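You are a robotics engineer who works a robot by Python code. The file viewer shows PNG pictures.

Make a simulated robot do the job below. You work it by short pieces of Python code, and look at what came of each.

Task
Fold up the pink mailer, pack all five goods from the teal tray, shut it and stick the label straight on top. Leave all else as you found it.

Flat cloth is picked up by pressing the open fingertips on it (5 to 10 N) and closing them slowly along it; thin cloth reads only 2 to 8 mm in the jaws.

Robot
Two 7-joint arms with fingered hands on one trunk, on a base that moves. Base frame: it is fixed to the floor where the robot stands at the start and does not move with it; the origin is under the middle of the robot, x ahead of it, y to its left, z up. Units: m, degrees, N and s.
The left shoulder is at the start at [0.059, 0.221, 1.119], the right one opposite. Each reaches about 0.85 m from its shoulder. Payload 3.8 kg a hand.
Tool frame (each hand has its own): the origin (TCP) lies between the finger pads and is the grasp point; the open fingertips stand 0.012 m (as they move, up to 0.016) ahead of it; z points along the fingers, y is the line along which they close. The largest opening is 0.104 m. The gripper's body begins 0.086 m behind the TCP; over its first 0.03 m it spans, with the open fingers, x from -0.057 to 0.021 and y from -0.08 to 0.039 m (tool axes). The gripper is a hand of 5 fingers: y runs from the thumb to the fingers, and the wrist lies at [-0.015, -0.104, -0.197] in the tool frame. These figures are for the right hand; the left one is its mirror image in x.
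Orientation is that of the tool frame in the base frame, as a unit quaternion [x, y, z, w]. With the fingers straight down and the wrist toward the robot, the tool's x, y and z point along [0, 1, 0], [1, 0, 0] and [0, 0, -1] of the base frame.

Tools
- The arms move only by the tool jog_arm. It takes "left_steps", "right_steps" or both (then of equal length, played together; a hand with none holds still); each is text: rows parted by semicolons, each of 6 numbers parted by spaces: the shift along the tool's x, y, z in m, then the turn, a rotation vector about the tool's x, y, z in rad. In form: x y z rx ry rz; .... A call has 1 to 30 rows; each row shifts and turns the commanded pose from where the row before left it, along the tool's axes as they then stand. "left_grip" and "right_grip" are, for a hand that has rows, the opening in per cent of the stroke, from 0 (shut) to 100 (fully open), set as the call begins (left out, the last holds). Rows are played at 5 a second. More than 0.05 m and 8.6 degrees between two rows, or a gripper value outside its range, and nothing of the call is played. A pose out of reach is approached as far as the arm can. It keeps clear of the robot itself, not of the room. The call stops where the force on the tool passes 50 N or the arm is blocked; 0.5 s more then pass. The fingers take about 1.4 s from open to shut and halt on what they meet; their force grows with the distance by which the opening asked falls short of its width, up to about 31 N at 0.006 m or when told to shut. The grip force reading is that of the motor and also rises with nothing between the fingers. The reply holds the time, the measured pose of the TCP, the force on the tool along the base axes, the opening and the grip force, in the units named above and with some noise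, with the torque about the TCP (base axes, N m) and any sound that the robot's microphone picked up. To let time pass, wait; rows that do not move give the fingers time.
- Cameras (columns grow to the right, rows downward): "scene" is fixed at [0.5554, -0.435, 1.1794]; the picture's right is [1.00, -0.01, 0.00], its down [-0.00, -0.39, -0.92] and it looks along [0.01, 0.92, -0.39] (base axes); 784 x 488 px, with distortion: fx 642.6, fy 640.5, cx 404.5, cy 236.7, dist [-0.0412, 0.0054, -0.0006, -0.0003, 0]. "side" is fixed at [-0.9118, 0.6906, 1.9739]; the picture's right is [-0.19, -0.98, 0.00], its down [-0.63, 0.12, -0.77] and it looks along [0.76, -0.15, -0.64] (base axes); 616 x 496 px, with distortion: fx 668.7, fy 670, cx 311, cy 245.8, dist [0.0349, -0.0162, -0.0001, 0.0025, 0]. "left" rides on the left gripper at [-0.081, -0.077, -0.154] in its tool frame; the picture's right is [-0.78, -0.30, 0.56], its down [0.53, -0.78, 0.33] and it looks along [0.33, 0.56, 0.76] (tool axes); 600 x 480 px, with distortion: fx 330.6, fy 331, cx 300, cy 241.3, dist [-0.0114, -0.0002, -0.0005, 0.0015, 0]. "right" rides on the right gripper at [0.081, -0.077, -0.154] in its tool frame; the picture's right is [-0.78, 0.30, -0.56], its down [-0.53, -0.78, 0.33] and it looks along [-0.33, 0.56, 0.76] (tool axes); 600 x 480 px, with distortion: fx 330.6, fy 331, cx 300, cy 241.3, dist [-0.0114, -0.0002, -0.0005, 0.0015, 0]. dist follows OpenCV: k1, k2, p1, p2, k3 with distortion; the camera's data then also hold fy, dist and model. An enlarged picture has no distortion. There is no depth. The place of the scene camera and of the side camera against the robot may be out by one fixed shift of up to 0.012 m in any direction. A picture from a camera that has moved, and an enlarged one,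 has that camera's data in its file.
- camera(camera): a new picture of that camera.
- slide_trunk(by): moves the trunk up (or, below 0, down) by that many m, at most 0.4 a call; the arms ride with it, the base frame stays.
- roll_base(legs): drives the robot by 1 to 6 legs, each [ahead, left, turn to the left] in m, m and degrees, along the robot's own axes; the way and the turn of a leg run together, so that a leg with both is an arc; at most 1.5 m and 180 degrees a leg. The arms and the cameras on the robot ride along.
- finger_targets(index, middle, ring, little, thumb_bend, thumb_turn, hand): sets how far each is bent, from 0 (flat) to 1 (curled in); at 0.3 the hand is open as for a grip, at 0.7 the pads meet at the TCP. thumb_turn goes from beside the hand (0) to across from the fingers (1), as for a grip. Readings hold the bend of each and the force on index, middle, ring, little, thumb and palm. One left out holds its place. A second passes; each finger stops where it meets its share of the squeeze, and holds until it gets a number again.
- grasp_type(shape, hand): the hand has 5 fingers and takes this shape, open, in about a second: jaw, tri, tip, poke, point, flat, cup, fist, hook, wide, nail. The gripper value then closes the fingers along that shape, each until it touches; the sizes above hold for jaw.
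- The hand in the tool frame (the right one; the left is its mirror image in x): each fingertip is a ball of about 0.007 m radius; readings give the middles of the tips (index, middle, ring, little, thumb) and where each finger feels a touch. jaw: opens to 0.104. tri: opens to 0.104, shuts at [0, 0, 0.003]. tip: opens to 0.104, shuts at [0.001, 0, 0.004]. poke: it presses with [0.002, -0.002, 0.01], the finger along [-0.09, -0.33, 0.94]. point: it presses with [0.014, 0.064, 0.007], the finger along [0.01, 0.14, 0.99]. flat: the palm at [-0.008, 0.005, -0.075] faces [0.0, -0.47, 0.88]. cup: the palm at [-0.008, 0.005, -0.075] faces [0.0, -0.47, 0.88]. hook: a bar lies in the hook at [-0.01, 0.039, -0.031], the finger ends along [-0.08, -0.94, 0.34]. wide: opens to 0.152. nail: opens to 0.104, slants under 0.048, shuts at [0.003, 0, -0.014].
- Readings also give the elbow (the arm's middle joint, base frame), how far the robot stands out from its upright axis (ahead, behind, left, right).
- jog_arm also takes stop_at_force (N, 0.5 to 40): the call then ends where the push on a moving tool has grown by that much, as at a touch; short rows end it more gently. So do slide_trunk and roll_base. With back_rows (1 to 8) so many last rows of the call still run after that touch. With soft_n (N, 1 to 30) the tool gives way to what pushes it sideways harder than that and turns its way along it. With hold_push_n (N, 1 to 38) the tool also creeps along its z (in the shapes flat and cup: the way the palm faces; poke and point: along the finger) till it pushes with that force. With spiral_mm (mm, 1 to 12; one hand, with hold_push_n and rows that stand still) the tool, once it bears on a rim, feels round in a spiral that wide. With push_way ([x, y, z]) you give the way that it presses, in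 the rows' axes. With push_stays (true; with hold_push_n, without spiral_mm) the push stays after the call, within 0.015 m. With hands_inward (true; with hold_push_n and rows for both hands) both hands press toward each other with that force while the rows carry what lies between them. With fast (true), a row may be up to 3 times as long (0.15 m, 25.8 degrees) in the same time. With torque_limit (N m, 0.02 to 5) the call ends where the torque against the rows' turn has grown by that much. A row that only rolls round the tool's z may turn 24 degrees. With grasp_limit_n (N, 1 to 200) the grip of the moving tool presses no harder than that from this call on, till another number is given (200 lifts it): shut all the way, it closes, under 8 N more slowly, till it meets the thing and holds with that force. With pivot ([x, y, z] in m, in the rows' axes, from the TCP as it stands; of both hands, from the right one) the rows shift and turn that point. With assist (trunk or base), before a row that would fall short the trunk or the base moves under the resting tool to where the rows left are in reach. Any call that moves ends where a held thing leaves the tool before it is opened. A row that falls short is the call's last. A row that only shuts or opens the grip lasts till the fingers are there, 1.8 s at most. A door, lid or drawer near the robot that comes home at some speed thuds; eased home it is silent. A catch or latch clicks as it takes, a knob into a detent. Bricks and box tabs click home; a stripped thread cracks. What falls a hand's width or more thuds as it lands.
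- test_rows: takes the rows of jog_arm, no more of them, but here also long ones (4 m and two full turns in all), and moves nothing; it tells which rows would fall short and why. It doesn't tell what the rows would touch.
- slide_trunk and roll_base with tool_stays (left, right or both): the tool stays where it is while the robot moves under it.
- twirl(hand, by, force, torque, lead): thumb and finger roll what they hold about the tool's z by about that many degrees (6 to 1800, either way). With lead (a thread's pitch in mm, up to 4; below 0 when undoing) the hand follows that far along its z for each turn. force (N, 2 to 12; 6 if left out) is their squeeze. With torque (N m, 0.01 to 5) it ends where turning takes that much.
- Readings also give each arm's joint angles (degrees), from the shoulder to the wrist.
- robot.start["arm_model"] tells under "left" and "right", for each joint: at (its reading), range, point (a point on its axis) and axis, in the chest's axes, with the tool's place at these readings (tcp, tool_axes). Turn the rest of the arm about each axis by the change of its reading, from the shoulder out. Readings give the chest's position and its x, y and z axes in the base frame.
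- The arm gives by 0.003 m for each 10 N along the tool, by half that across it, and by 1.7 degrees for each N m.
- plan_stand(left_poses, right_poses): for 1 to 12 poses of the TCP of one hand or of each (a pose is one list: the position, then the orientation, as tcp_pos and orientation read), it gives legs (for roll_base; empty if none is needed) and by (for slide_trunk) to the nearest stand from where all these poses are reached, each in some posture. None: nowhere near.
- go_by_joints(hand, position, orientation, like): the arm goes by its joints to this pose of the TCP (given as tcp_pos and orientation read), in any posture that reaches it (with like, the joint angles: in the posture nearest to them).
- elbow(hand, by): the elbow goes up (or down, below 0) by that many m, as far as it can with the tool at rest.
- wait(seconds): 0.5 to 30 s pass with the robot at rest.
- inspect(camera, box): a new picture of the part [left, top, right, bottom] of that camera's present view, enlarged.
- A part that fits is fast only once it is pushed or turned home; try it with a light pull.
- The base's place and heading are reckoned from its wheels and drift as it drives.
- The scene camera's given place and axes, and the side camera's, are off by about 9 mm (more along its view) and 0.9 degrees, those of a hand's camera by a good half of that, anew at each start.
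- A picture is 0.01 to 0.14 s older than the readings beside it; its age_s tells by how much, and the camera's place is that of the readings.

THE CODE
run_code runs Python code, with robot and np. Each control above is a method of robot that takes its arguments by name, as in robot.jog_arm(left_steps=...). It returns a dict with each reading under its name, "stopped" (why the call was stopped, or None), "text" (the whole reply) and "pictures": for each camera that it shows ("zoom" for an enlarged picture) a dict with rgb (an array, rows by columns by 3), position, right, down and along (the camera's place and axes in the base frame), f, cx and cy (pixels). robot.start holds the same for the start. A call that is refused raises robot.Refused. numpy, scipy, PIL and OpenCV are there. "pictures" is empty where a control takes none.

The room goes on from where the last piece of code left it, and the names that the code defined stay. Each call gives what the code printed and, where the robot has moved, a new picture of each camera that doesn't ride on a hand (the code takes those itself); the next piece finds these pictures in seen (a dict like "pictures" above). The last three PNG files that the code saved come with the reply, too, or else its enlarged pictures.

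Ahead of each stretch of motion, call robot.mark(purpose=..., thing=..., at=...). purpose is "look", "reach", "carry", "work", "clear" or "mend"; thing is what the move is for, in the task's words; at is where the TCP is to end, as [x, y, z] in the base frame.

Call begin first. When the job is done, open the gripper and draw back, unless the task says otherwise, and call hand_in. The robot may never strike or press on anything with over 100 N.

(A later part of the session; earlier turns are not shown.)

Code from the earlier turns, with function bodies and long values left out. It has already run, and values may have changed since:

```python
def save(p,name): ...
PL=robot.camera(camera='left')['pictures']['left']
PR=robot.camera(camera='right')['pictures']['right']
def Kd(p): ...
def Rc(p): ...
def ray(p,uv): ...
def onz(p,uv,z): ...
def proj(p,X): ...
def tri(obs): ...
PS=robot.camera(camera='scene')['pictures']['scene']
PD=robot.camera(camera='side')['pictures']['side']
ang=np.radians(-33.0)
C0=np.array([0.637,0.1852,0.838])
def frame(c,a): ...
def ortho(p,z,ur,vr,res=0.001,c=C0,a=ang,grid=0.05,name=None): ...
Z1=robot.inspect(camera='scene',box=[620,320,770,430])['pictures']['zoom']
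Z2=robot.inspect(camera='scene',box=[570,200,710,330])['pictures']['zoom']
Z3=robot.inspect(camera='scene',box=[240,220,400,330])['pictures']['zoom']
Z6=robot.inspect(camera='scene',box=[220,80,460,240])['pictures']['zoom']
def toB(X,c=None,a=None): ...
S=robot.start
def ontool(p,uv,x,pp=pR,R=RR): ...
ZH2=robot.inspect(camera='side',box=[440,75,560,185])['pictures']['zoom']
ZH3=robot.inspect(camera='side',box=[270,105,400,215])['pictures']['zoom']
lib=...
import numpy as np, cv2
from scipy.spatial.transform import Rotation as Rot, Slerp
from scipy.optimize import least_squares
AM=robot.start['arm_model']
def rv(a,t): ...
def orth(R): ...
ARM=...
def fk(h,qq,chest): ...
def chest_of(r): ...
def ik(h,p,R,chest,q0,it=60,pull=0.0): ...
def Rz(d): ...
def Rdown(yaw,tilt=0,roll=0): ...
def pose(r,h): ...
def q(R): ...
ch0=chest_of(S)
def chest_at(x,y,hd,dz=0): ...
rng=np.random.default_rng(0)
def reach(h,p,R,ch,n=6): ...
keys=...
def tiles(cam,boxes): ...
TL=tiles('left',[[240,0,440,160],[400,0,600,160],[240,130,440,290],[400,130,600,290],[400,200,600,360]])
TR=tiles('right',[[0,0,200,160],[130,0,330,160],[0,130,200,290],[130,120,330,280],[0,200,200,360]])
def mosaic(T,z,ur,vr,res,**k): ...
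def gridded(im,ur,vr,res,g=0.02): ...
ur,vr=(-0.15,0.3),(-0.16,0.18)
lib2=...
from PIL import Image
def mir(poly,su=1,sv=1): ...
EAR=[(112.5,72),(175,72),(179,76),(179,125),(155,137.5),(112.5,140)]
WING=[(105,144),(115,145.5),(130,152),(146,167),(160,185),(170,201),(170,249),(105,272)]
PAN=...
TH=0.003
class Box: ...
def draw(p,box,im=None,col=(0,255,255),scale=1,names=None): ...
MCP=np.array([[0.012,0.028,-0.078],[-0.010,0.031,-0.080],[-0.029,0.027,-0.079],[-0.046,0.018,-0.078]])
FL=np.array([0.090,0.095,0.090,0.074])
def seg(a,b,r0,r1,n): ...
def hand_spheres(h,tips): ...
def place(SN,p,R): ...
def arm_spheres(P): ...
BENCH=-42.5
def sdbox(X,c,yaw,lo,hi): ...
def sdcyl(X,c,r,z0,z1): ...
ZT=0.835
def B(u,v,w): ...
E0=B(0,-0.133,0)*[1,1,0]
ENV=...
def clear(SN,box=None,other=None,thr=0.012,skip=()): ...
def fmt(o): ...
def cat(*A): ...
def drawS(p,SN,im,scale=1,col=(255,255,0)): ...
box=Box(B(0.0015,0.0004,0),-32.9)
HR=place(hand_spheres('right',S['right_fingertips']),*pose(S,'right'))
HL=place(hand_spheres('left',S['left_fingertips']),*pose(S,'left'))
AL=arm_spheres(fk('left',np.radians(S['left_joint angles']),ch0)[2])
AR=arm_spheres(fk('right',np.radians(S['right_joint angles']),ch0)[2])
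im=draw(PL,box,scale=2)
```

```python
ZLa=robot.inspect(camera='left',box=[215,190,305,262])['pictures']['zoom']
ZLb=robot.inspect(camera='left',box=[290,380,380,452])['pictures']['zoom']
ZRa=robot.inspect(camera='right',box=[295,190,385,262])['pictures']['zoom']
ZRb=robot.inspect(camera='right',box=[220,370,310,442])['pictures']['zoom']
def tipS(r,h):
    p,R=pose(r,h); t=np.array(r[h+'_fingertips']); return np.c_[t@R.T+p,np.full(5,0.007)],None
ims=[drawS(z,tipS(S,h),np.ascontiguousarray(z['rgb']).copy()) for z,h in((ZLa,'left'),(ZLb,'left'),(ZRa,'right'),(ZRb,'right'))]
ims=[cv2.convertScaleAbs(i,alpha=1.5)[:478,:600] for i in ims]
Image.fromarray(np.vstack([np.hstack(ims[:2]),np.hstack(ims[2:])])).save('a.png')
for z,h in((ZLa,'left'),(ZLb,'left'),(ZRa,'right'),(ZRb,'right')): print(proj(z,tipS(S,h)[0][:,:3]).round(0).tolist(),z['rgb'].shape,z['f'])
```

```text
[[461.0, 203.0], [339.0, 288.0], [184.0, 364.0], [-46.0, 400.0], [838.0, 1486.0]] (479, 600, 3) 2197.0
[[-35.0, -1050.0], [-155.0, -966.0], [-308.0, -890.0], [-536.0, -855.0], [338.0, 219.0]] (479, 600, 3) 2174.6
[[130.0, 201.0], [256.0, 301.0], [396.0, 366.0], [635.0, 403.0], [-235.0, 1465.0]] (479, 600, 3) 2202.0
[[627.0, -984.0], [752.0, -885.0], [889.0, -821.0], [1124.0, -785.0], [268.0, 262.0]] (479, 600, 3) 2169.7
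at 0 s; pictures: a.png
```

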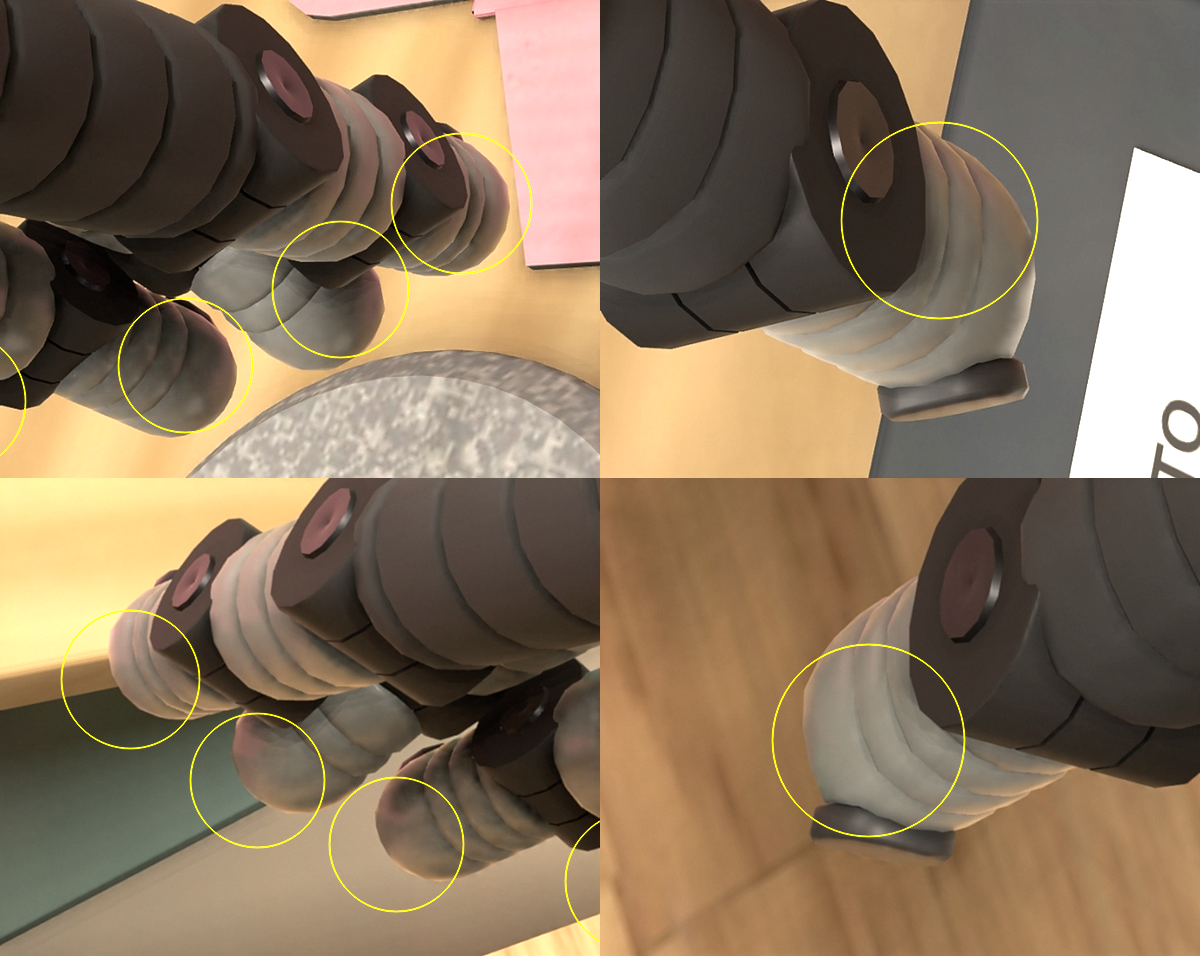

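```python
ZD=robot.inspect(camera='side',box=[250,130,450,290])['pictures']['zoom']
OBS=[] # (camera name, picture, uv, kind, data)
def ob(cam,p,uv,kind,d,s=1.): OBS.append((cam,p,np.array(uv,float),kind,np.array(d,float),s))
SL=.110;SV=.0368
for (u,v),m in [((-112,38),(-SL,SV)),((-111.6,-35.6),(-SL,-SV)),((108,38.8),(SL,SV)),((-109.2,279.2),(-.105,.278)),((100.8,280.8),(.105,.278)),((-269.6,64.4),(-.2675,.064)),((-269.2,-63.2),(-.2675,-.064)),((-172.4,249.6),(-.1697,.249)),((166.8,252.4),(.1697,.249))]:
    ob('left',PL,proj(PL,B(u/1e3,v/1e3,0))[0],'blank',m,0.4)
for (u,v),m in [((115.2,36.4),(SL,SV)),((114.8,-37.2),(SL,-SV)),((272.4,63.2),(.2675,.064)),((271.6,-64.8),(.2675,-.064)),((-106.8,-142),(-.1125,-.142)),((117.6,-142.8),(.1125,-.142))]:
    ob('right',PR,proj(PR,B(u/1e3,v/1e3,0))[0],'blank',m,0.4)
for z,uv,m in [(Z1,(622,113),(.2675,.064)),(Z1,(547,435),(.2675,-.064)),(Z3,(619,318),(-SL,-SV)),(Z3,(93,215),(-.2675,-.064)),(Z3,(389,58),(-.2675,.064)),(Z2,(172,429),(SL,SV)),(Z2,(372,137),(.105,.278)),(Z2,(541,205),(.1697,.249))]:
    ob('scene',z,uv,'blank',m,2.5)
for uv,m in [((331,248),(-SL,SV)),((409,267),(-SL,-SV)),((403,125),(SL,SV)),((476,140),(SL,-SV)),((424,42),(.2675,.064)),((544,65),(.2675,-.064)),((384,380),(-.2675,-.064)),((246,337),(-.2675,.064))]:
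    ob('side',ZD,uv,'blank',m,1.5)
tl=tipS(S,'left')[0][:,:3]; tr=tipS(S,'right')[0][:,:3]
for i,uv in [(0,(437,203)),(1,(316,302)),(2,(168,366))]: ob('left',ZLa,uv,'pt',tl[i],10)
ob('left',ZLb,(337,285),'pt',tl[4],18)
for i,uv in [(0,(178,172)),(1,(300,268)),(2,(444,335))]: ob('right',ZRa,uv,'pt',tr[i],10)
ob('right',ZRb,(302,255),'pt',tr[4],18)
ob('scene',Z6,(133,403),'pt',tr[4],4); ob('scene',Z6,(634,433),'pt',tr[2],4)
ob('side',ZH2,(212,408),'pt',tr[4],4); ob('side',ZH2,(130,304),'pt',tr[0],4); ob('side',ZH3,(176,295),'pt',tl[2],4)
CAMS=['left','right','scene','side']
CAL={c:np.zeros(6) for c in CAMS}
REF={'left':PL,'right':PR,'scene':PS,'side':PD}
def fix(cam,p,cal=None,base=None):
    # correction is a shift and turn in the axes of the full (not enlarged) view
    x=(CAL if cal is None else cal)[cam]; Rb=Rc(base if base is not None else p.get('base',p))
    dR=Rb.T@Rot.from_rotvec(x[3:]).as_matrix()@Rb
    R=Rc(p)@dR.T; o=dict(p); o['position']=np.array(p['position'])+Rb.T@x[:3]; o['right'],o['down'],o['along']=R; return o
def res(x):
    cal={c:x[6*i:6*i+6] for i,c in enumerate(CAMS)}; bx=x[24:29]; r=[]
    for cam,p,uv,k,d,s in OBS:
        X=d if k=='pt' else bx[:3]+Rz(bx[3])@np.r_[d*bx[4],0]
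        r+=list((proj(fix(cam,p,cal,REF[cam]),X)[0]-uv)/s)
    for c in CAMS:
        st,sr=(0.003,0.3) if c in('left','right') else (0.008,0.55)
        r+=list(cal[c][:3]/st)+list(cal[c][3:]/np.radians(sr))
    return np.array(r)
x0=np.r_[np.zeros(24),C0,-33,1]
o=least_squares(res,x0,x_scale=np.r_[np.full(27,0.003),0.3,0.01]); cov=np.linalg.inv(o.jac.T@o.jac)
for i,c in enumerate(CAMS): CAL[c]=o.x[6*i:6*i+6]; print(c,CAL[c][:3]*1000,np.degrees(CAL[c][3:]))
print(o.x[24:],np.sqrt(np.diag(cov))[24:]); print(o.fun.round(1))
```

```text
left [ 1.4146 -0.5494  5.8059] [0.0009 0.0681 0.2504]
right [-3.8366  2.9314  3.2653] [ 0.0843 -0.0474 -0.0779]
scene [ 5.419   4.1792 -3.451 ] [-0.4468  0.1508  0.3611]
side [-10.8262   5.1744  -4.4262] [-0.2348  0.0888 -0.0474]
[  0.6439   0.1851   0.8254 -32.9144   1.0187] [0.0009 0.0006 0.0011 0.1131 0.0027]
[-0.2  0.5 -0.6  0.7 -1.1  0.3  0.6 -1.   0.6 -1.3  0.3  0.3  0.6 -0.5 -0.   1.1  0.6 -0.3  0.2  0.6  0.6  0.1 -0.2  0.2  0.4 -0.6 -0.1  0.2 -0.7
 -1.1  0.2 -0.1 -0.2 -0.4 -0.2 -0.6  0.1 -0.4 -0.4  0.4  0.6  0.2 -0.8  0.4  0.8  0.5  0.7 -0.4  0.2 -0.8  0.9 -0.7  0.2 -0.2  0.4 -0.3  0.   0.7
  0.4 -1.5 -2.2  3.1  0.3  0.2  0.  -0.9 -1.   0.6 -0.3 -0.8 -0.6  0.  -0.1  0.7 -0.4  0.7  0.8 -0.4 -0.1  0.4  0.   0.4 -0.3  0.  -0.8  0.5 -0.
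 -0.3  0.5 -0.2  1.9  0.   0.2  0.8 -1.3  1.   1.1  0.3 -0.2 -0.3  0.7  0.5 -0.4 -0.8  0.3  0.7 -1.4  0.6 -0.6 -0.4  0.2 -0.1]
at 0 s; pictures: 061_zoom.png
```

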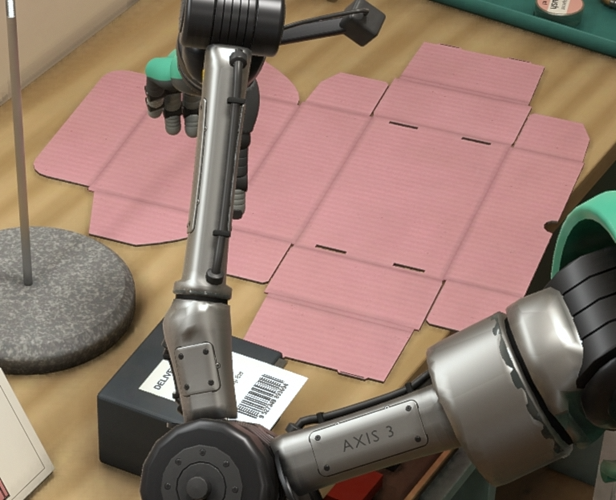

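```python
SC=1.0187
PAN0={k:v for k,v in PAN.items()}
def setscale(sc):
    for k,(a,b,c,d) in PAN0.items(): PAN[k]=(a,None if b is None else (b[0]*sc,b[1]*sc),c,d*sc)
setscale(SC)
C0=np.array([0.6439,0.1851,0.8254]); ang=np.radians(-33.0); ZT=0.8224
box=Box(C0,-32.91)
def pic(cam): return fix(cam,robot.camera(camera=cam)['pictures'][cam])
def zoom(cam,b):
    base=robot.camera(camera=cam)['pictures'][cam]; z=robot.inspect(camera=cam,box=[int(x) for x in b])['pictures']['zoom']; return fix(cam,z,None,base)
cL,cR,cS,cD=[fix(c,REF[c]) for c in CAMS]
def tb(X): return toB(X,C0,ang)
print('bench edge',tb(onz(cS,[(5,158),(100,212),(280,304)],ZT)),tb(onz(cR,[(205,241),(305,216)],ZT)))
X,e=tri([(cS,(315,308.5)),(cR,(175,331))]); print('counter corner',X,tb(X),e)
print('counter edges',tb(onz(cR,[(390,254),(225,470)],X[2])),tb(onz(cS,[(0,453),(600,455)],X[2])))
print('pole',tri([(cD,(259.5,221)),(cL,(265,308))]))
for nm,a,b in [('label fr',(538,467),(212,191.5)),('label br',(371,403),(252,161)),('disp top br',(351,368),(299,170)),('disp top fr',(483,412),(246,191))]:
    X,e=tri([(cL,a),(cS,b)]); print(nm,X,tb(X),e)
print('disp foot',tb(onz(cS,[(247,237),(302,216),(196,220)],ZT)))
print('wall',tb(onz(cS,[(450,160),(780,241)],ZT)))
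print('tray',tb(onz(cR,[(284,26),(342,176)],ZT+0.01)),'shelf',tb(onz(cR,[(246,11),(349,33)],ZT)))
print('card',tb(onz(cS,[(137,148),(195,166),(340,166)],ZT)))
```

```text
bench edge [[-1.0622  0.0403 -0.003 ]
 [-0.6214 -0.0425 -0.003 ]
 [-0.1851 -0.1115 -0.003 ]] [[ 0.0567 -0.1474 -0.003 ]
 [ 0.2093 -0.1697 -0.003 ]]
counter corner [0.4918 0.0273 0.9105] [[-0.0416 -0.2152  0.0851]] [array([ 0.5, -0.1]), array([-0.2,  0.6])]
counter edges [[ 0.2194 -0.2663  0.0851]
 [-0.0565 -0.3143  0.0851]] [[-0.0903 -0.4509  0.0851]
 [ 0.2111 -0.2625  0.0851]]
pole (array([0.5434, 0.5633, 0.8443]), [array([0., 0.]), array([-0.1, -0. ])])
label fr [0.3157 0.3634 0.8974] [[-0.3724 -0.0293  0.072 ]] [array([-0.6, -0.6]), array([-0.3, -0. ])]
label br [0.3697 0.4363 0.9212] [[-0.3668  0.0613  0.0958]] [array([13.4, 16.2]), array([ 9.4, -2.9])]
disp top br [0.4176 0.4571 0.8964] [[-0.338   0.1048  0.071 ]] [array([-0.5, -0.6]), array([-0.4,  0.2])]
disp top fr [0.3548 0.3773 0.8925] [[-0.3472  0.0037  0.0671]] [array([-3.2, -3.6]), array([-2.1,  0.2])]
disp foot [[-0.3546  0.0071 -0.003 ]
 [-0.3415  0.109  -0.003 ]
 [-0.4663  0.0134 -0.003 ]]
wall [[-0.2922  0.4842 -0.003 ]
 [ 0.281   0.3813 -0.003 ]]
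tray [[ 0.3793  0.1477  0.007 ]
 [ 0.3134 -0.138   0.007 ]] shelf [[ 0.3208  0.1827 -0.003 ]
 [ 0.5954  0.1551 -0.003 ]]
card [[-0.891   0.226  -0.003 ]
 [-0.6845  0.2012 -0.003 ]
 [-0.4491  0.3428 -0.003 ]]
at 0 s; pictures: none, as the robot has not moved
```

```python
lib3 = r'''
BENCH=-42.0
E0=B(0,-0.139,0)*[1,1,0]; CC=np.array([0.492,0.027,0]); PO=np.array([0.5434,0.5633])
ENV={'bench':lambda X:sdbox(X,E0,BENCH,[-1.5,0,0],[0.65,0.57,ZT]),
 'counter':lambda X:sdbox(X,CC,BENCH,[0,-1.5,0],[0.65,0,0.912]),
 'scale':lambda X:sdbox(X,CC,BENCH,[0.03,-0.34,0],[0.30,-0.07,0.932]),
 'wall':lambda X:sdbox(X,E0,BENCH,[-1.5,0.555,0],[1,1,2]),
 'wall2':lambda X:sdbox(X,E0,BENCH,[0.60,-1.5,0],[1,1,2]),
 'pole':lambda X:sdcyl(X,PO,0.006,0.8,1.22),
 'polebase':lambda X:sdcyl(X,PO,0.092,0.8,0.847),
 'disp':lambda X:sdbox(X,B(-0.353,0.005,0)*[1,1,0],-41,[-0.115,-0.04,0],[0.002,0.105,0.900]),
 'shelf':lambda X:sdbox(X,B(0.32,0.183,0)*[1,1,0],BENCH,[-0.005,-0.005,0],[0.3,0.15,1.05]),
 'tray':lambda X:sdbox(X,B(0.31,-0.138,0)*[1,1,0],BENCH,[0,0,0],[0.255,0.30,0.842])}
st=dict(robot.start); cmd={h:pose(st,h) for h in('left','right')}; LOG=[]
def show(r,keys=('tcp_pos','wrist_force','torque','width','finger forces')):
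    print('t',r.get('t'),'stopped:',r.get('stopped'))
    for h in('left','right'): print(' ',h,{k:r.get(h+'_'+k) for k in keys})
    known=set(robot.start.keys())
    for k,v in r.items():
        if k not in known: print('  +',k,v)
def upd(r):
    st.update({k:v for k,v in r.items() if k!='pictures'}); LOG.append({k:v for k,v in r.items() if k!='pictures'}); return r
def sync(*hs):
    for h in hs or('left','right'): cmd[h]=pose(st,h)
def at(tipw,R,tip): return np.array(tipw)-R@np.array(tip),R
def ang_between(A,B_): return np.degrees(np.linalg.norm(Rot.from_matrix(A.T@B_).as_rotvec()))
def path(way,n=None,step=0.03,turn=6.5,tip=(0,0,0),ease=True,smooth=True):
    """poses through the way points (first = start, left out of the result)"""
    from scipy.interpolate import PchipInterpolator
    tip=np.array(tip,float); P=np.array([p+R@tip for p,R in way]); Rs=Rot.from_matrix([R for p,R in way])
    d=[max(np.linalg.norm(way[i+1][0]-way[i][0])/step,np.linalg.norm(P[i+1]-P[i])/step,ang_between(way[i][1],way[i+1][1])/turn,1e-3) for i in range(len(way)-1)]
    s=np.r_[0,np.cumsum(d)]
    if n is None: n=int(np.ceil(s[-1]*(1.15 if ease else 1)-1e-6))
    n=max(n,1); t=np.arange(1,n+1)/n
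    if ease: t=t-0.45*np.sin(2*np.pi*t)/(2*np.pi)*0.6
    t=np.clip(t*s[-1],0,s[-1])
    X=PchipInterpolator(s,P)(t) if smooth and len(way)>2 else np.array([np.interp(t,s,P[:,k]) for k in range(3)]).T
    RR=Slerp(s,Rs)(t).as_matrix()
    return [(x-R@tip,R) for x,R in zip(X,RR)]
def rows(start,poses):
    out=[]; p0,R0=start
    for p,R in poses:
        d=R0.T@(p-p0); w=Rot.from_matrix(R0.T@R).as_rotvec()
        out.append(' '.join('%.5f'%x for x in np.r_[d,w])); p0,R0=p,R
    return '; '.join(out)
def pad(L,R_):
    if L is not None and R_ is not None:
        n=max(len(L),len(R_)); L=list(L)+[L[-1]]*(n-len(L)); R_=list(R_)+[R_[-1]]*(n-len(R_))
    return L,R_
def test(L=None,R=None):
    L,R=pad(L,R); k={}
    if L is not None: k['left_steps']=rows(cmd['left'],L[:30])
    if R is not None: k['right_steps']=rows(cmd['right'],R[:30])
    print(robot.test_rows(**k)['text'])
def go(L=None,R=None,quiet=False,**kw):
    L,R=pad(L,R); n=len(L if L is not None else R); m=int(np.ceil(n/30)); cuts=np.linspace(0,n,m+1).round().astype(int)
    for a,b in zip(cuts[:-1],cuts[1:]):
        k=dict(kw)
        if L is not None: k['left_steps']=rows(cmd['left'],L[a:b])
        if R is not None: k['right_steps']=rows(cmd['right'],R[a:b])
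        r=upd(robot.jog_arm(**k))
        for h,Pz in(('left',L),('right',R)):
            if Pz is not None:
                cmd[h]=Pz[b-1]
                if r['stopped'] or 'hold_push_n' in kw or 'soft_n' in kw: sync(h)
        if r['stopped']: break
    if not quiet:
        show(r)
        for h,Pz in(('left',L),('right',R)):
            if Pz is not None: p,Rm=pose(st,h); print('  err',h,((p-Pz[-1][0])*1000).round(1),round(ang_between(Rm,Pz[-1][1]),1),'elbow',st[h+'_elbow'],st[h+'_joint angles'])
    return r
def mark(purpose,thing,p): robot.mark(purpose=purpose,thing=thing,at=[round(float(x),4) for x in p])
def HS(h,tips=None): return hand_spheres(h,st[h+'_fingertips'] if tips is None else tips)
def sim(h,poses,tips=None,box=None,other=None,chest=None,q0=None,thr=0.012,skip=(),every=1,verbose=True):
    ch=chest or chest_of(st); qq=np.radians(st[h+'_joint angles']) if q0 is None else q0; hs=HS(h,tips); out=[]
    for i,(p,R) in enumerate(poses):
        qq,e,P=ik(h,p,R,ch,qq); SN=cat(place(hs,p,R),arm_spheres(P)); out.append(SN)
        if i%every and i<len(poses)-1: continue
        b=box[min(i,len(box)-1)] if isinstance(box,list) else box; o=other[min(i,len(other)-1)] if isinstance(other,list) else other
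        c=clear(SN,b,o,thr,skip)
        if verbose and(c or e>1e-3 or i==len(poses)-1): print(i,'IKERR %d'%(e*1000) if e>1e-3 else '',fmt(c), ('q',np.degrees(qq).round(0).tolist(),'elb',P[3].round(2).tolist()) if i==len(poses)-1 else '')
    return out,qq
def now(h): return cat(place(HS(h),*pose(st,h)),arm_spheres(fk(h,np.radians(st[h+'_joint angles']),chest_of(st))[2]))
'''
open('lib3.py','w').write(lib3); exec(lib3)
FLAT=np.array([[0.012,0.102,-0.030],[-0.011,0.106,-0.028],[-0.029,0.101,-0.030],[-0.046,0.082,-0.043],[0.042,-0.01,-0.04]])
for stand in [(0,0,0),(0.06,0.04,12),(0.085,0.03,20)]:
    ch=chest_at(*stand); print('stand',stand)
    R1=box.Rh(78,-8); pr=at(box.P(-0.10,-0.135,-0.016),R1,FLAT[1])
    pa=path([cmd['right'],at(box.P(-0.12,-0.18,0.12),R1,FLAT[1]),pr],tip=FLAT[1]); sim('right',pa,FLAT,None,chest=ch,every=100)
    pl=(box.P(0,0.118,0.011),box.Rh(-10,0)); sim('left',path([cmd['left'],pl]),None,None,chest=ch,every=100)
    pr=(box.P(0,-0.03,0.011),box.Rh(80,15)); sim('right',path([cmd['right'],pr]),None,None,chest=ch,every=100,thr=0)
```

```text
stand (0, 0, 0)
14  middle/bench:5 index/bench:7 ring/bench:10 ('q', [76.0, 28.0, -87.0, 115.0, -132.0, 70.0, -136.0], 'elb', [0.31, -0.33, 1.01])
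13  middle/bench:3 index/bench:5 thumb/bench:5 ring/bench:7 ('q', [73.0, 24.0, -27.0, 38.0, 62.0, -71.0, -50.0], 'elb', [0.31, 0.33, 1.02])
10  thumb/bench:-10 ('q', [82.0, 7.0, -84.0, 65.0, -123.0, 36.0, -160.0], 'elb', [0.34, -0.23, 1.03])
stand (0.06, 0.04, 12)
14  middle/bench:5 index/bench:7 ring/bench:10 ('q', [75.0, 53.0, -92.0, 139.0, -141.0, 71.0, -121.0], 'elb', [0.39, -0.33, 1.03])
13  middle/bench:3 index/bench:5 thumb/bench:5 ring/bench:7 ('q', [70.0, 16.0, -39.0, 52.0, 64.0, -70.0, -38.0], 'elb', [0.31, 0.38, 1.0])
10  thumb/bench:-10 ('q', [77.0, 38.0, -82.0, 102.0, -141.0, 43.0, -137.0], 'elb', [0.42, -0.27, 1.03])
stand (0.085, 0.03, 20)
0 IKERR 16  
14 IKERR 20 middle/bench:5 index/bench:7 ring/bench:10 ('q', [127.0, 34.0, -142.0, 142.0, -139.0, 50.0, -80.0], 'elb', [0.49, -0.22, 1.21])
13  middle/bench:3 index/bench:5 thumb/bench:5 ring/bench:7 ('q', [74.0, 8.0, -45.0, 47.0, 67.0, -69.0, -41.0], 'elb', [0.31, 0.37, 1.01])
0 IKERR 2  
10  thumb/bench:-10 ('q', [74.0, 50.0, -81.0, 113.0, -148.0, 47.0, -127.0], 'elb', [0.47, -0.28, 1.03])
at 0 s; pictures: none, as the robot has not moved
```

```python
mark('reach','pink mailer',box.P(-0.11,-0.16,0.0))
r=upd(robot.finger_targets(hand='right',index=0,middle=0,ring=0,little=0,thumb_bend=0.2,thumb_turn=0)); show(r,('fingertips','bend','shape'))
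FLAT=np.array(st['right_fingertips']); TIPM=FLAT[1]
R1=box.Rh(80,-8)
wayR=[cmd['right'],at(box.P(-0.115,-0.185,0.11),R1,TIPM),at(box.P(-0.115,-0.172,0.01),R1,TIPM),at(box.P(-0.112,-0.158,-0.024),R1,TIPM)]
paR=path(wayR,tip=TIPM)
RL=box.Rh(-12,0)
wayL=[cmd['left'],(box.P(-0.02,0.122,0.07),RL),(box.P(-0.01,0.121,0.020),RL)]
paL=path(wayL,n=len(paR))
oL,_=sim('left',paL,None,box); oR,_=sim('right',paR,None,box,oL)
test(paL,paR); print(len(paR))
```

```text
t 1.3 stopped: None
  left {'fingertips': [[-0.0062, 0.0579, 0.0025], [0.0106, 0.0593, 0.0037], [0.0289, 0.0602, 0.0], [0.0428, 0.0571, -0.0193], [-0.0002, -0.0591, 0.0018]], 'bend': [0.3, 0.3, 0.3, 0.3, 0.3, 0.97], 'shape': 'jaw'}
  right {'fingertips': [[0.0098, 0.0769, -0.0056], [-0.0105, 0.1009, -0.0157], [-0.0324, 0.098, -0.0241], [-0.0516, 0.07, -0.0292], [0.0578, -0.0674, -0.0155]], 'bend': [0.16, 0.04, 0.0, 0.1, 0.24, 0.62], 'shape': 'fingers'}
  + left_mean force [0.05, 0.16, 0.17]
  + right_mean force [0.03, -0.07, 0.1]
13  middle/B:9 index/B:11 thumb/B:11 ('q', [74.0, 27.0, -30.0, 40.0, 67.0, -73.0, -51.0], 'elb', [0.31, 0.34, 1.02])
13   ('q', [75.0, 31.0, -86.0, 119.0, -133.0, 70.0, -137.0], 'elb', [0.3, -0.35, 1.01])
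every row is in reach
left fingertips at the last pose, as now bent (base frame): [[0.738, 0.248, 0.843], [0.751, 0.26, 0.842], [0.763, 0.271, 0.846], [0.772, 0.284, 0.865], [0.659, 0.335, 0.844]]
right fingertips at the last pose, as now bent (base frame): [[0.431, 0.109, 0.796], [0.464, 0.113, 0.801], [0.479, 0.097, 0.811], [0.474, 0.065, 0.819], [0.301, 0.037, 0.825]]
14
at 1 s; pictures: scene, side
```

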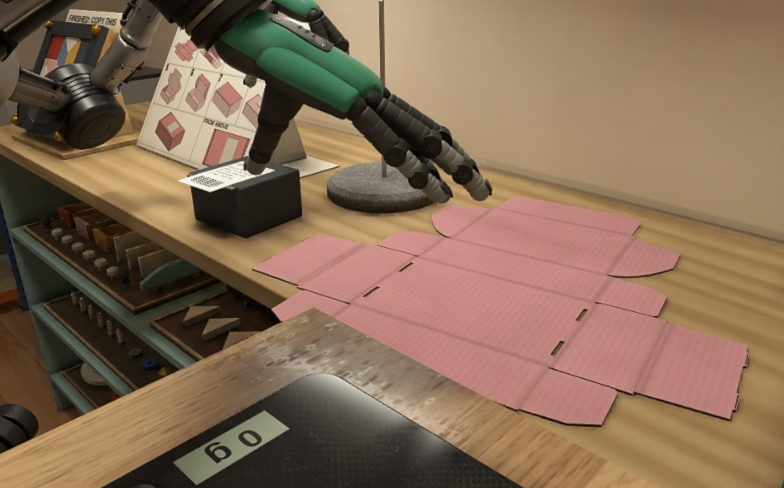

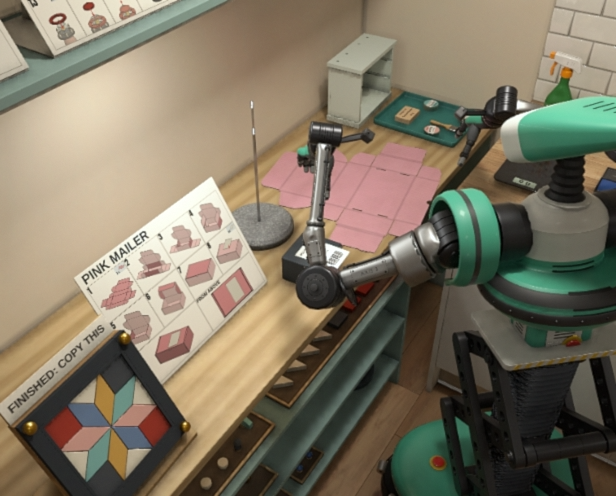

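```python
wayR=[cmd['right'],at(box.P(-0.115,-0.19,0.11),R1,TIPM),at(box.P(-0.115,-0.178,0.02),R1,TIPM),at(box.P(-0.112,-0.166,-0.020),R1,TIPM)]
paR=path(wayR,tip=TIPM); paL=path(wayL,n=len(paR))
mark('reach','pink mailer',paL[-1][0])
r=go(paL,paR); print(st['right_bend'],st['right_fingertips'])
def views(*cams,b=None,scale=2,hands=False):
    out={}
    for c in cams:
        p=pic(c); out[c]=p; im=draw(p,b,scale=scale) if b is not None else cv2.resize(np.ascontiguousarray(p['rgb']),None,fx=scale,fy=scale,interpolation=cv2.INTER_CUBIC)
        if hands:
            for h in('left','right'): drawS(p,tipS(st,h),im,scale)
        Image.fromarray(im).save('v_%s.png'%c)
    return out
V=views('left','right',b=box,hands=True)
```

```text
t 5.2 stopped: None
  left {'tcp_pos': [0.7002, 0.2934, 0.8435], 'wrist_force': [-0.2, -0.2, 0.3], 'torque': [0.01, -0.01, 0.01], 'width': 0.1039, 'finger forces': [0.0, 0.0, 0.0, 0.1, 0.1, 0.1]}
  right {'tcp_pos': [0.3831, 0.0396, 0.8048], 'wrist_force': [0.3, -0.4, 0.9], 'torque': [-0.02, -0.03, 0.0], 'width': 0.1596, 'finger forces': [0.0, 0.0, 0.1, 0.0, 0.1, 0.1]}
  + left joints allow a turn about the tool's z of [10.0, -130.0]
  + right joints allow a turn about the tool's z of [320.0, -20.0]
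  err left [-1.   1.3 -1.9] 0.2 elbow [0.3122, 0.3405, 1.0237] [73.4, 26.6, -29.3, 39.9, 66.3, -73.3, -50.8]
  err right [0.6 0.6 0.9] 0.2 elbow [0.2987, -0.3518, 1.0113] [75.7, 32.4, -86.2, 120.9, -131.7, 70.4, -136.8]
[0.0, 0.0, 0.0, 0.0, 0.24, 0.02] [[0.0116, 0.0961, -0.0247], [-0.0105, 0.1063, -0.0188], [-0.0324, 0.098, -0.0241], [-0.0539, 0.0761, -0.0375], [0.1079, -0.036, -0.0841]]
at 5 s; pictures: scene, side, v_left.png, v_right.png
```

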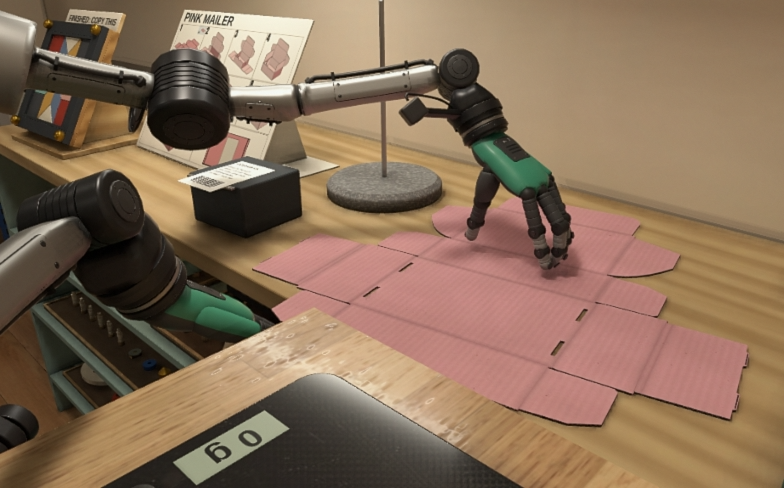

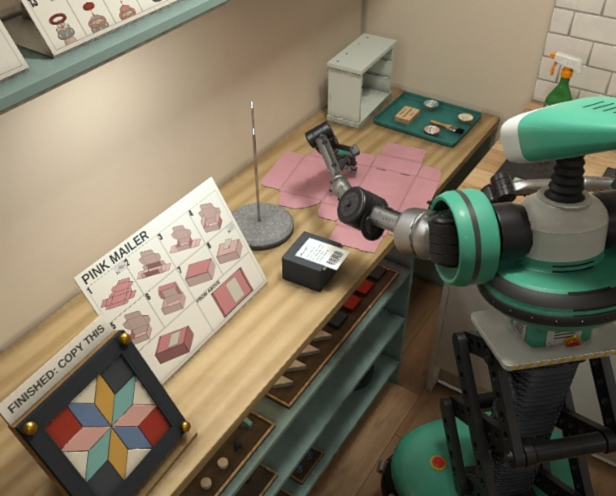

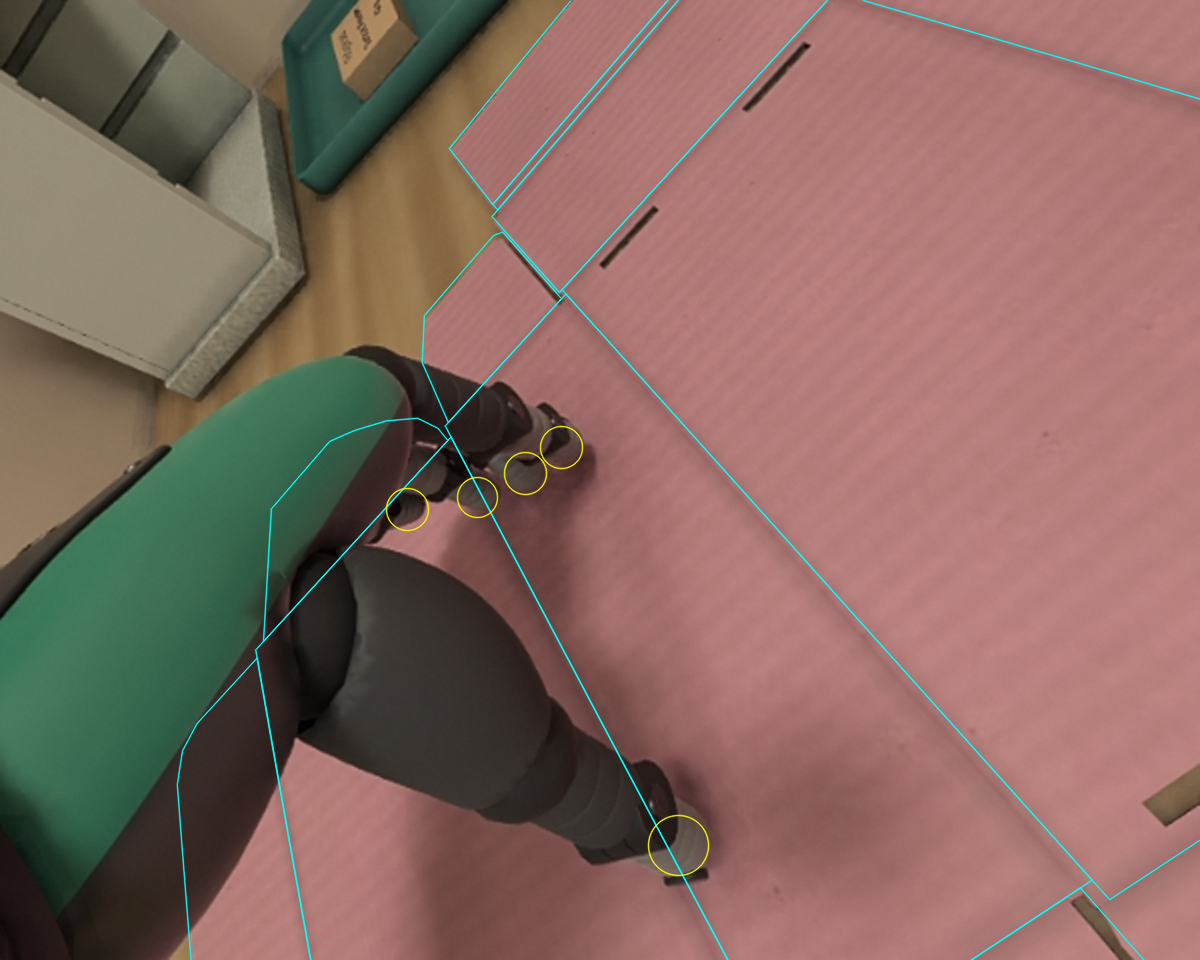

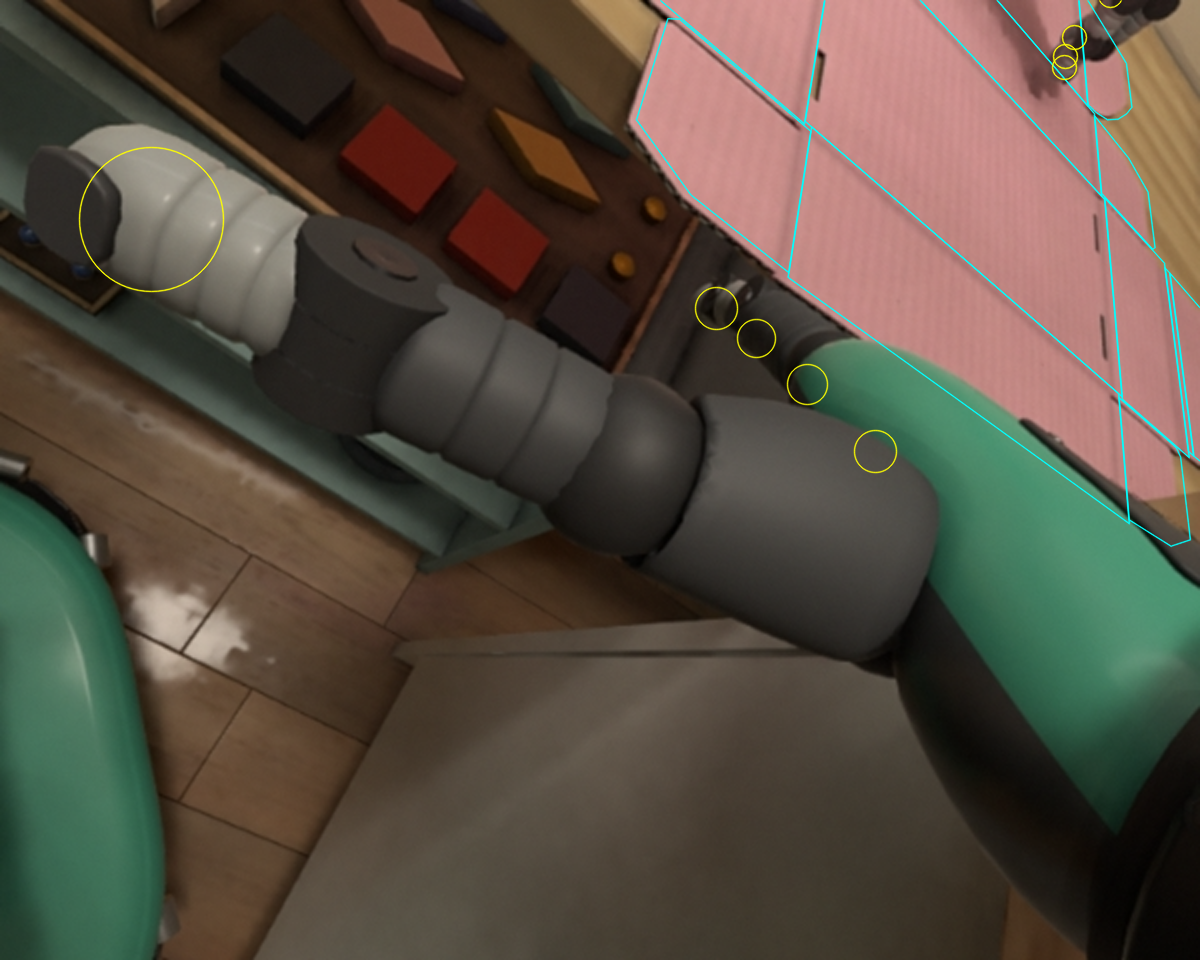

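```python
mark('work','pink mailer',cmd['left'][0]-[0,0,0.008])
r=go([cmd['left']]*6,None,hold_push_n=13,push_stays=True); print(r['text'])
FLAT=np.array(st['right_fingertips']); TIPM=FLAT[1]
def tipsw(h):
    p,R=pose(st,h); return np.array(st[h+'_fingertips'])@R.T+p
print(box.inv(tipsw('left')))
VB=0.0695*SC
def floor_up(th,f=0):
    b=box.copy(B=th,F=f); b.tilt=np.array([-th,0,0.]); hp=box.P(0,VB,-0.0015); b.c=hp+b.R@np.array([0,-VB,0.0015]); return b
ths=[0,4,9,15,22,29,36,43,50,56,61,64]
pa=[at(box.P(-0.112,-0.150,-0.020),R1,TIPM),at(box.P(-0.112,-0.136,-0.016),R1,TIPM)]+[at(floor_up(t).pt('F',-0.112+0.03*min(t/30,1),-0.133+0.008*min(t/20,1),-0.0115),R1,TIPM) for t in ths[1:]]
bs=[box,box]+[floor_up(t,min(t/3,8)) for t in ths[1:]]
o,_=sim('right',pa,None,bs,now('left'),skip=[('middle','F'),('ring','F'),('index','eFL'),('index','F'),('middle','eFL')])
print([fmt(clear(now('left'),b,thr=0.02,skip=['B','lid','bench'])) for b in bs[-3:]])
test(None,pa)
```

```text
t 6.8 stopped: None
  left {'tcp_pos': [0.7017, 0.2936, 0.8322], 'wrist_force': [-2.3, 2.0, 11.6], 'torque': [-0.32, -0.45, -0.04], 'width': 0.103, 'finger forces': [0.1, 10.7, 0.0, 0.0, 1.1, 0.0]}
  right {'tcp_pos': [0.3812, 0.0408, 0.8059], 'wrist_force': [-0.2, -0.6, -0.3], 'torque': [0.0, -0.02, 0.0], 'width': 0.1595, 'finger forces': [0.0, 0.0, 0.1, 0.0, 0.1, 0.0]}
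  + left_mean force [-0.94, 1.15, 6.64]
  + left_still pressing with 13
  + left_touch [None, [0.0081, 0.0608, 0.0107], None, None, [-0.0004, -0.06, 0.0083]]
  + right_mean force [-0.03, 0.03, 0.16]
  + left joints allow a turn about the tool's z of [0.0, -120.0]
  err left [  0.5   1.5 -13.2] 1.5 elbow [0.3058, 0.3345, 1.0177] [71.9, 26.4, -28.5, 39.6, 66.8, -71.0, -52.5]
t: 6.8
left_tcp_pos: [0.7017, 0.2936, 0.8322]
left_orientation: [0.923, 0.384, 0.009, 0.009]
left_wrist_force: [-2.3, 2.0, 11.6]
left_mean force: [-0.94, 1.15, 6.64]
left_still pressing with: 13
left_torque: [-0.32, -0.45, -0.04]
left_width: 0.103
left_grip_force: 0.1
left_shape: jaw
left_bend: [0.3, 0.31, 0.3, 0.3, 0.29, 0.97]
left_finger forces: [0.1, 10.7, 0.0, 0.0, 1.1, 0.0]
left_fingertips: [[-0.0062, 0.0579, 0.0025], [0.0112, 0.0582, 0.0028], [0.0289, 0.0602, 0.0], [0.0428, 0.0571, -0.0193], [0.0004, -0.0607, 0.0011]]
left_touch: [-, [0.0081, 0.0608, 0.0107], -, -, [-0.0004, -0.06, 0.0083]]
left_joint angles: [71.9, 26.4, -28.5, 39.6, 66.8, -71.0, -52.5]
left_elbow: [0.3058, 0.3345, 1.0177]
right_tcp_pos: [0.3812, 0.0408, 0.8059]
right_orientation: [0.365, 0.929, -0.063, -0.025]
right_wrist_force: [-0.2, -0.6, -0.3]
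right_mean force: [-0.03, 0.03, 0.16]
right_torque: [0.0, -0.02, 0.0]
right_width: 0.1595
right_grip_force: 0.0
right_shape: fingers
right_bend: [0.0, 0.0, 0.0, 0.0, 0.23, 0.02]
right_finger forces: [0.0, 0.0, 0.1, 0.0, 0.1, 0.0]
right_fingertips: [[0.0116, 0.0961, -0.0247], [-0.0105, 0.1063, -0.0188], [-0.0324, 0.098, -0.0241], [-0.0539, 0.0761, -0.0375], [0.1079, -0.036, -0.0841]]
right_joint angles: [75.7, 32.5, -86.2, 121.1, -131.8, 70.5, -136.7]
right_elbow: [0.2987, -0.3518, 1.0113]
left joints allow a turn about the tool's z of: [0.0, -120.0]
trunk travel left (down, up): [-0.2, 0.256]
robot x, y, heading: [-0.0022, -0.002, -0.1]
stands out: [0.782, 0.383, 0.435, 0.404]
chest position: [0.0182, -0.0004, 1.1249]
chest axes: [[0.9852, 0.0001, -0.1712], [-0.0001, 1.0, 0.0003], [0.1712, -0.0003, 0.9852]]
[[ 0.045   0.1045  0.0056]
 [ 0.0489  0.1214  0.0055]
 [ 0.0544  0.1383  0.0085]
 [ 0.0538  0.1525  0.0279]
 [-0.0697  0.1354  0.0043]]
1  middle/bench:8 
2  middle/bench:4 
12   ('q', [96.0, 7.0, -72.0, 87.0, -110.0, 82.0, -149.0], 'elb', [0.35, -0.23, 1.11])
['', '', '']
every row is in reach
right fingertips at the last pose, as now bent (base frame): [[0.538, 0.218, 1.004], [0.561, 0.209, 0.997], [0.573, 0.189, 1.003], [0.574, 0.16, 1.019], [0.385, 0.193, 1.081]]
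at 7 s; pictures: scene, side
```

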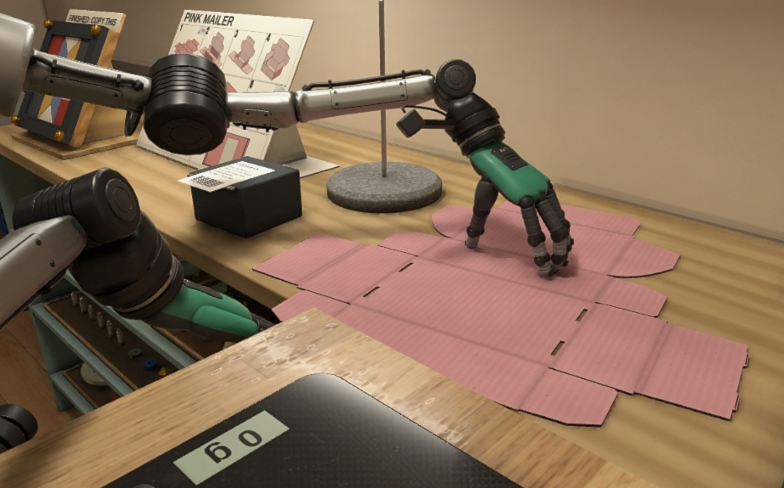

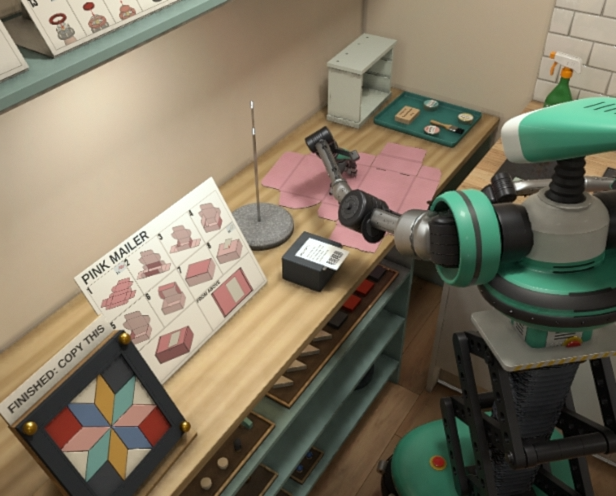

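```python
C0[2]=0.8243; ZT=0.8213; box.c[2]=0.8243
pa=[at(box.P(-0.112,-0.151,-0.020),R1,TIPM),at(box.P(-0.112,-0.138,-0.017),R1,TIPM)]+[at(floor_up(t).pt('F',-0.112+0.03*min(t/30,1),-0.134+0.010*min(t/20,1),-0.0115),R1,TIPM) for t in ths[1:]]
mark('work','pink mailer',pa[-1][0])
r=go(None,pa[:8]+[pa[7]]*2); print(st['right_mean force'],st.get('right_touch'))
V=views('right','scene',b=floor_up(36,5),hands=True)
```

```text
t 9.3 stopped: None
  left {'tcp_pos': [0.7019, 0.292, 0.8332], 'wrist_force': [-0.4, 0.7, 13.0], 'torque': [-0.27, -0.38, 0.09], 'width': 0.0951, 'finger forces': [0.1, 9.9, 0.0, 0.0, 2.8, 0.0]}
  right {'tcp_pos': [0.4415, 0.08, 0.9258], 'wrist_force': [-0.3, -1.3, -1.0], 'torque': [-0.09, 0.03, 0.07], 'width': 0.1599, 'finger forces': [1.6, 0.1, 0.1, 0.0, 0.1, 0.1]}
  + left_mean force [-0.73, 1.94, 12.83]
  + left_still pressing with 13
  + left_touch [None, [0.0081, 0.0623, 0.0125], None, None, [-0.0038, -0.0618, 0.0082]]
  + right_mean force [-1.03, -0.66, -0.59]
  + right_touch [[0.0132, 0.0958, -0.038], None, None, None, None]
  + right joints allow a turn about the tool's z of [140.0, -20.0]
  err right [-2.1  0.   0.4] 0.2 elbow [0.3385, -0.3025, 1.0651] [87.5, 21.6, -75.2, 107.5, -115.1, 79.4, -144.1]
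[-1.03, -0.66, -0.59] [[0.0132, 0.0958, -0.038], None, None, None, None]
at 10 s; pictures: scene, side, v_right.png, v_scene.png
```

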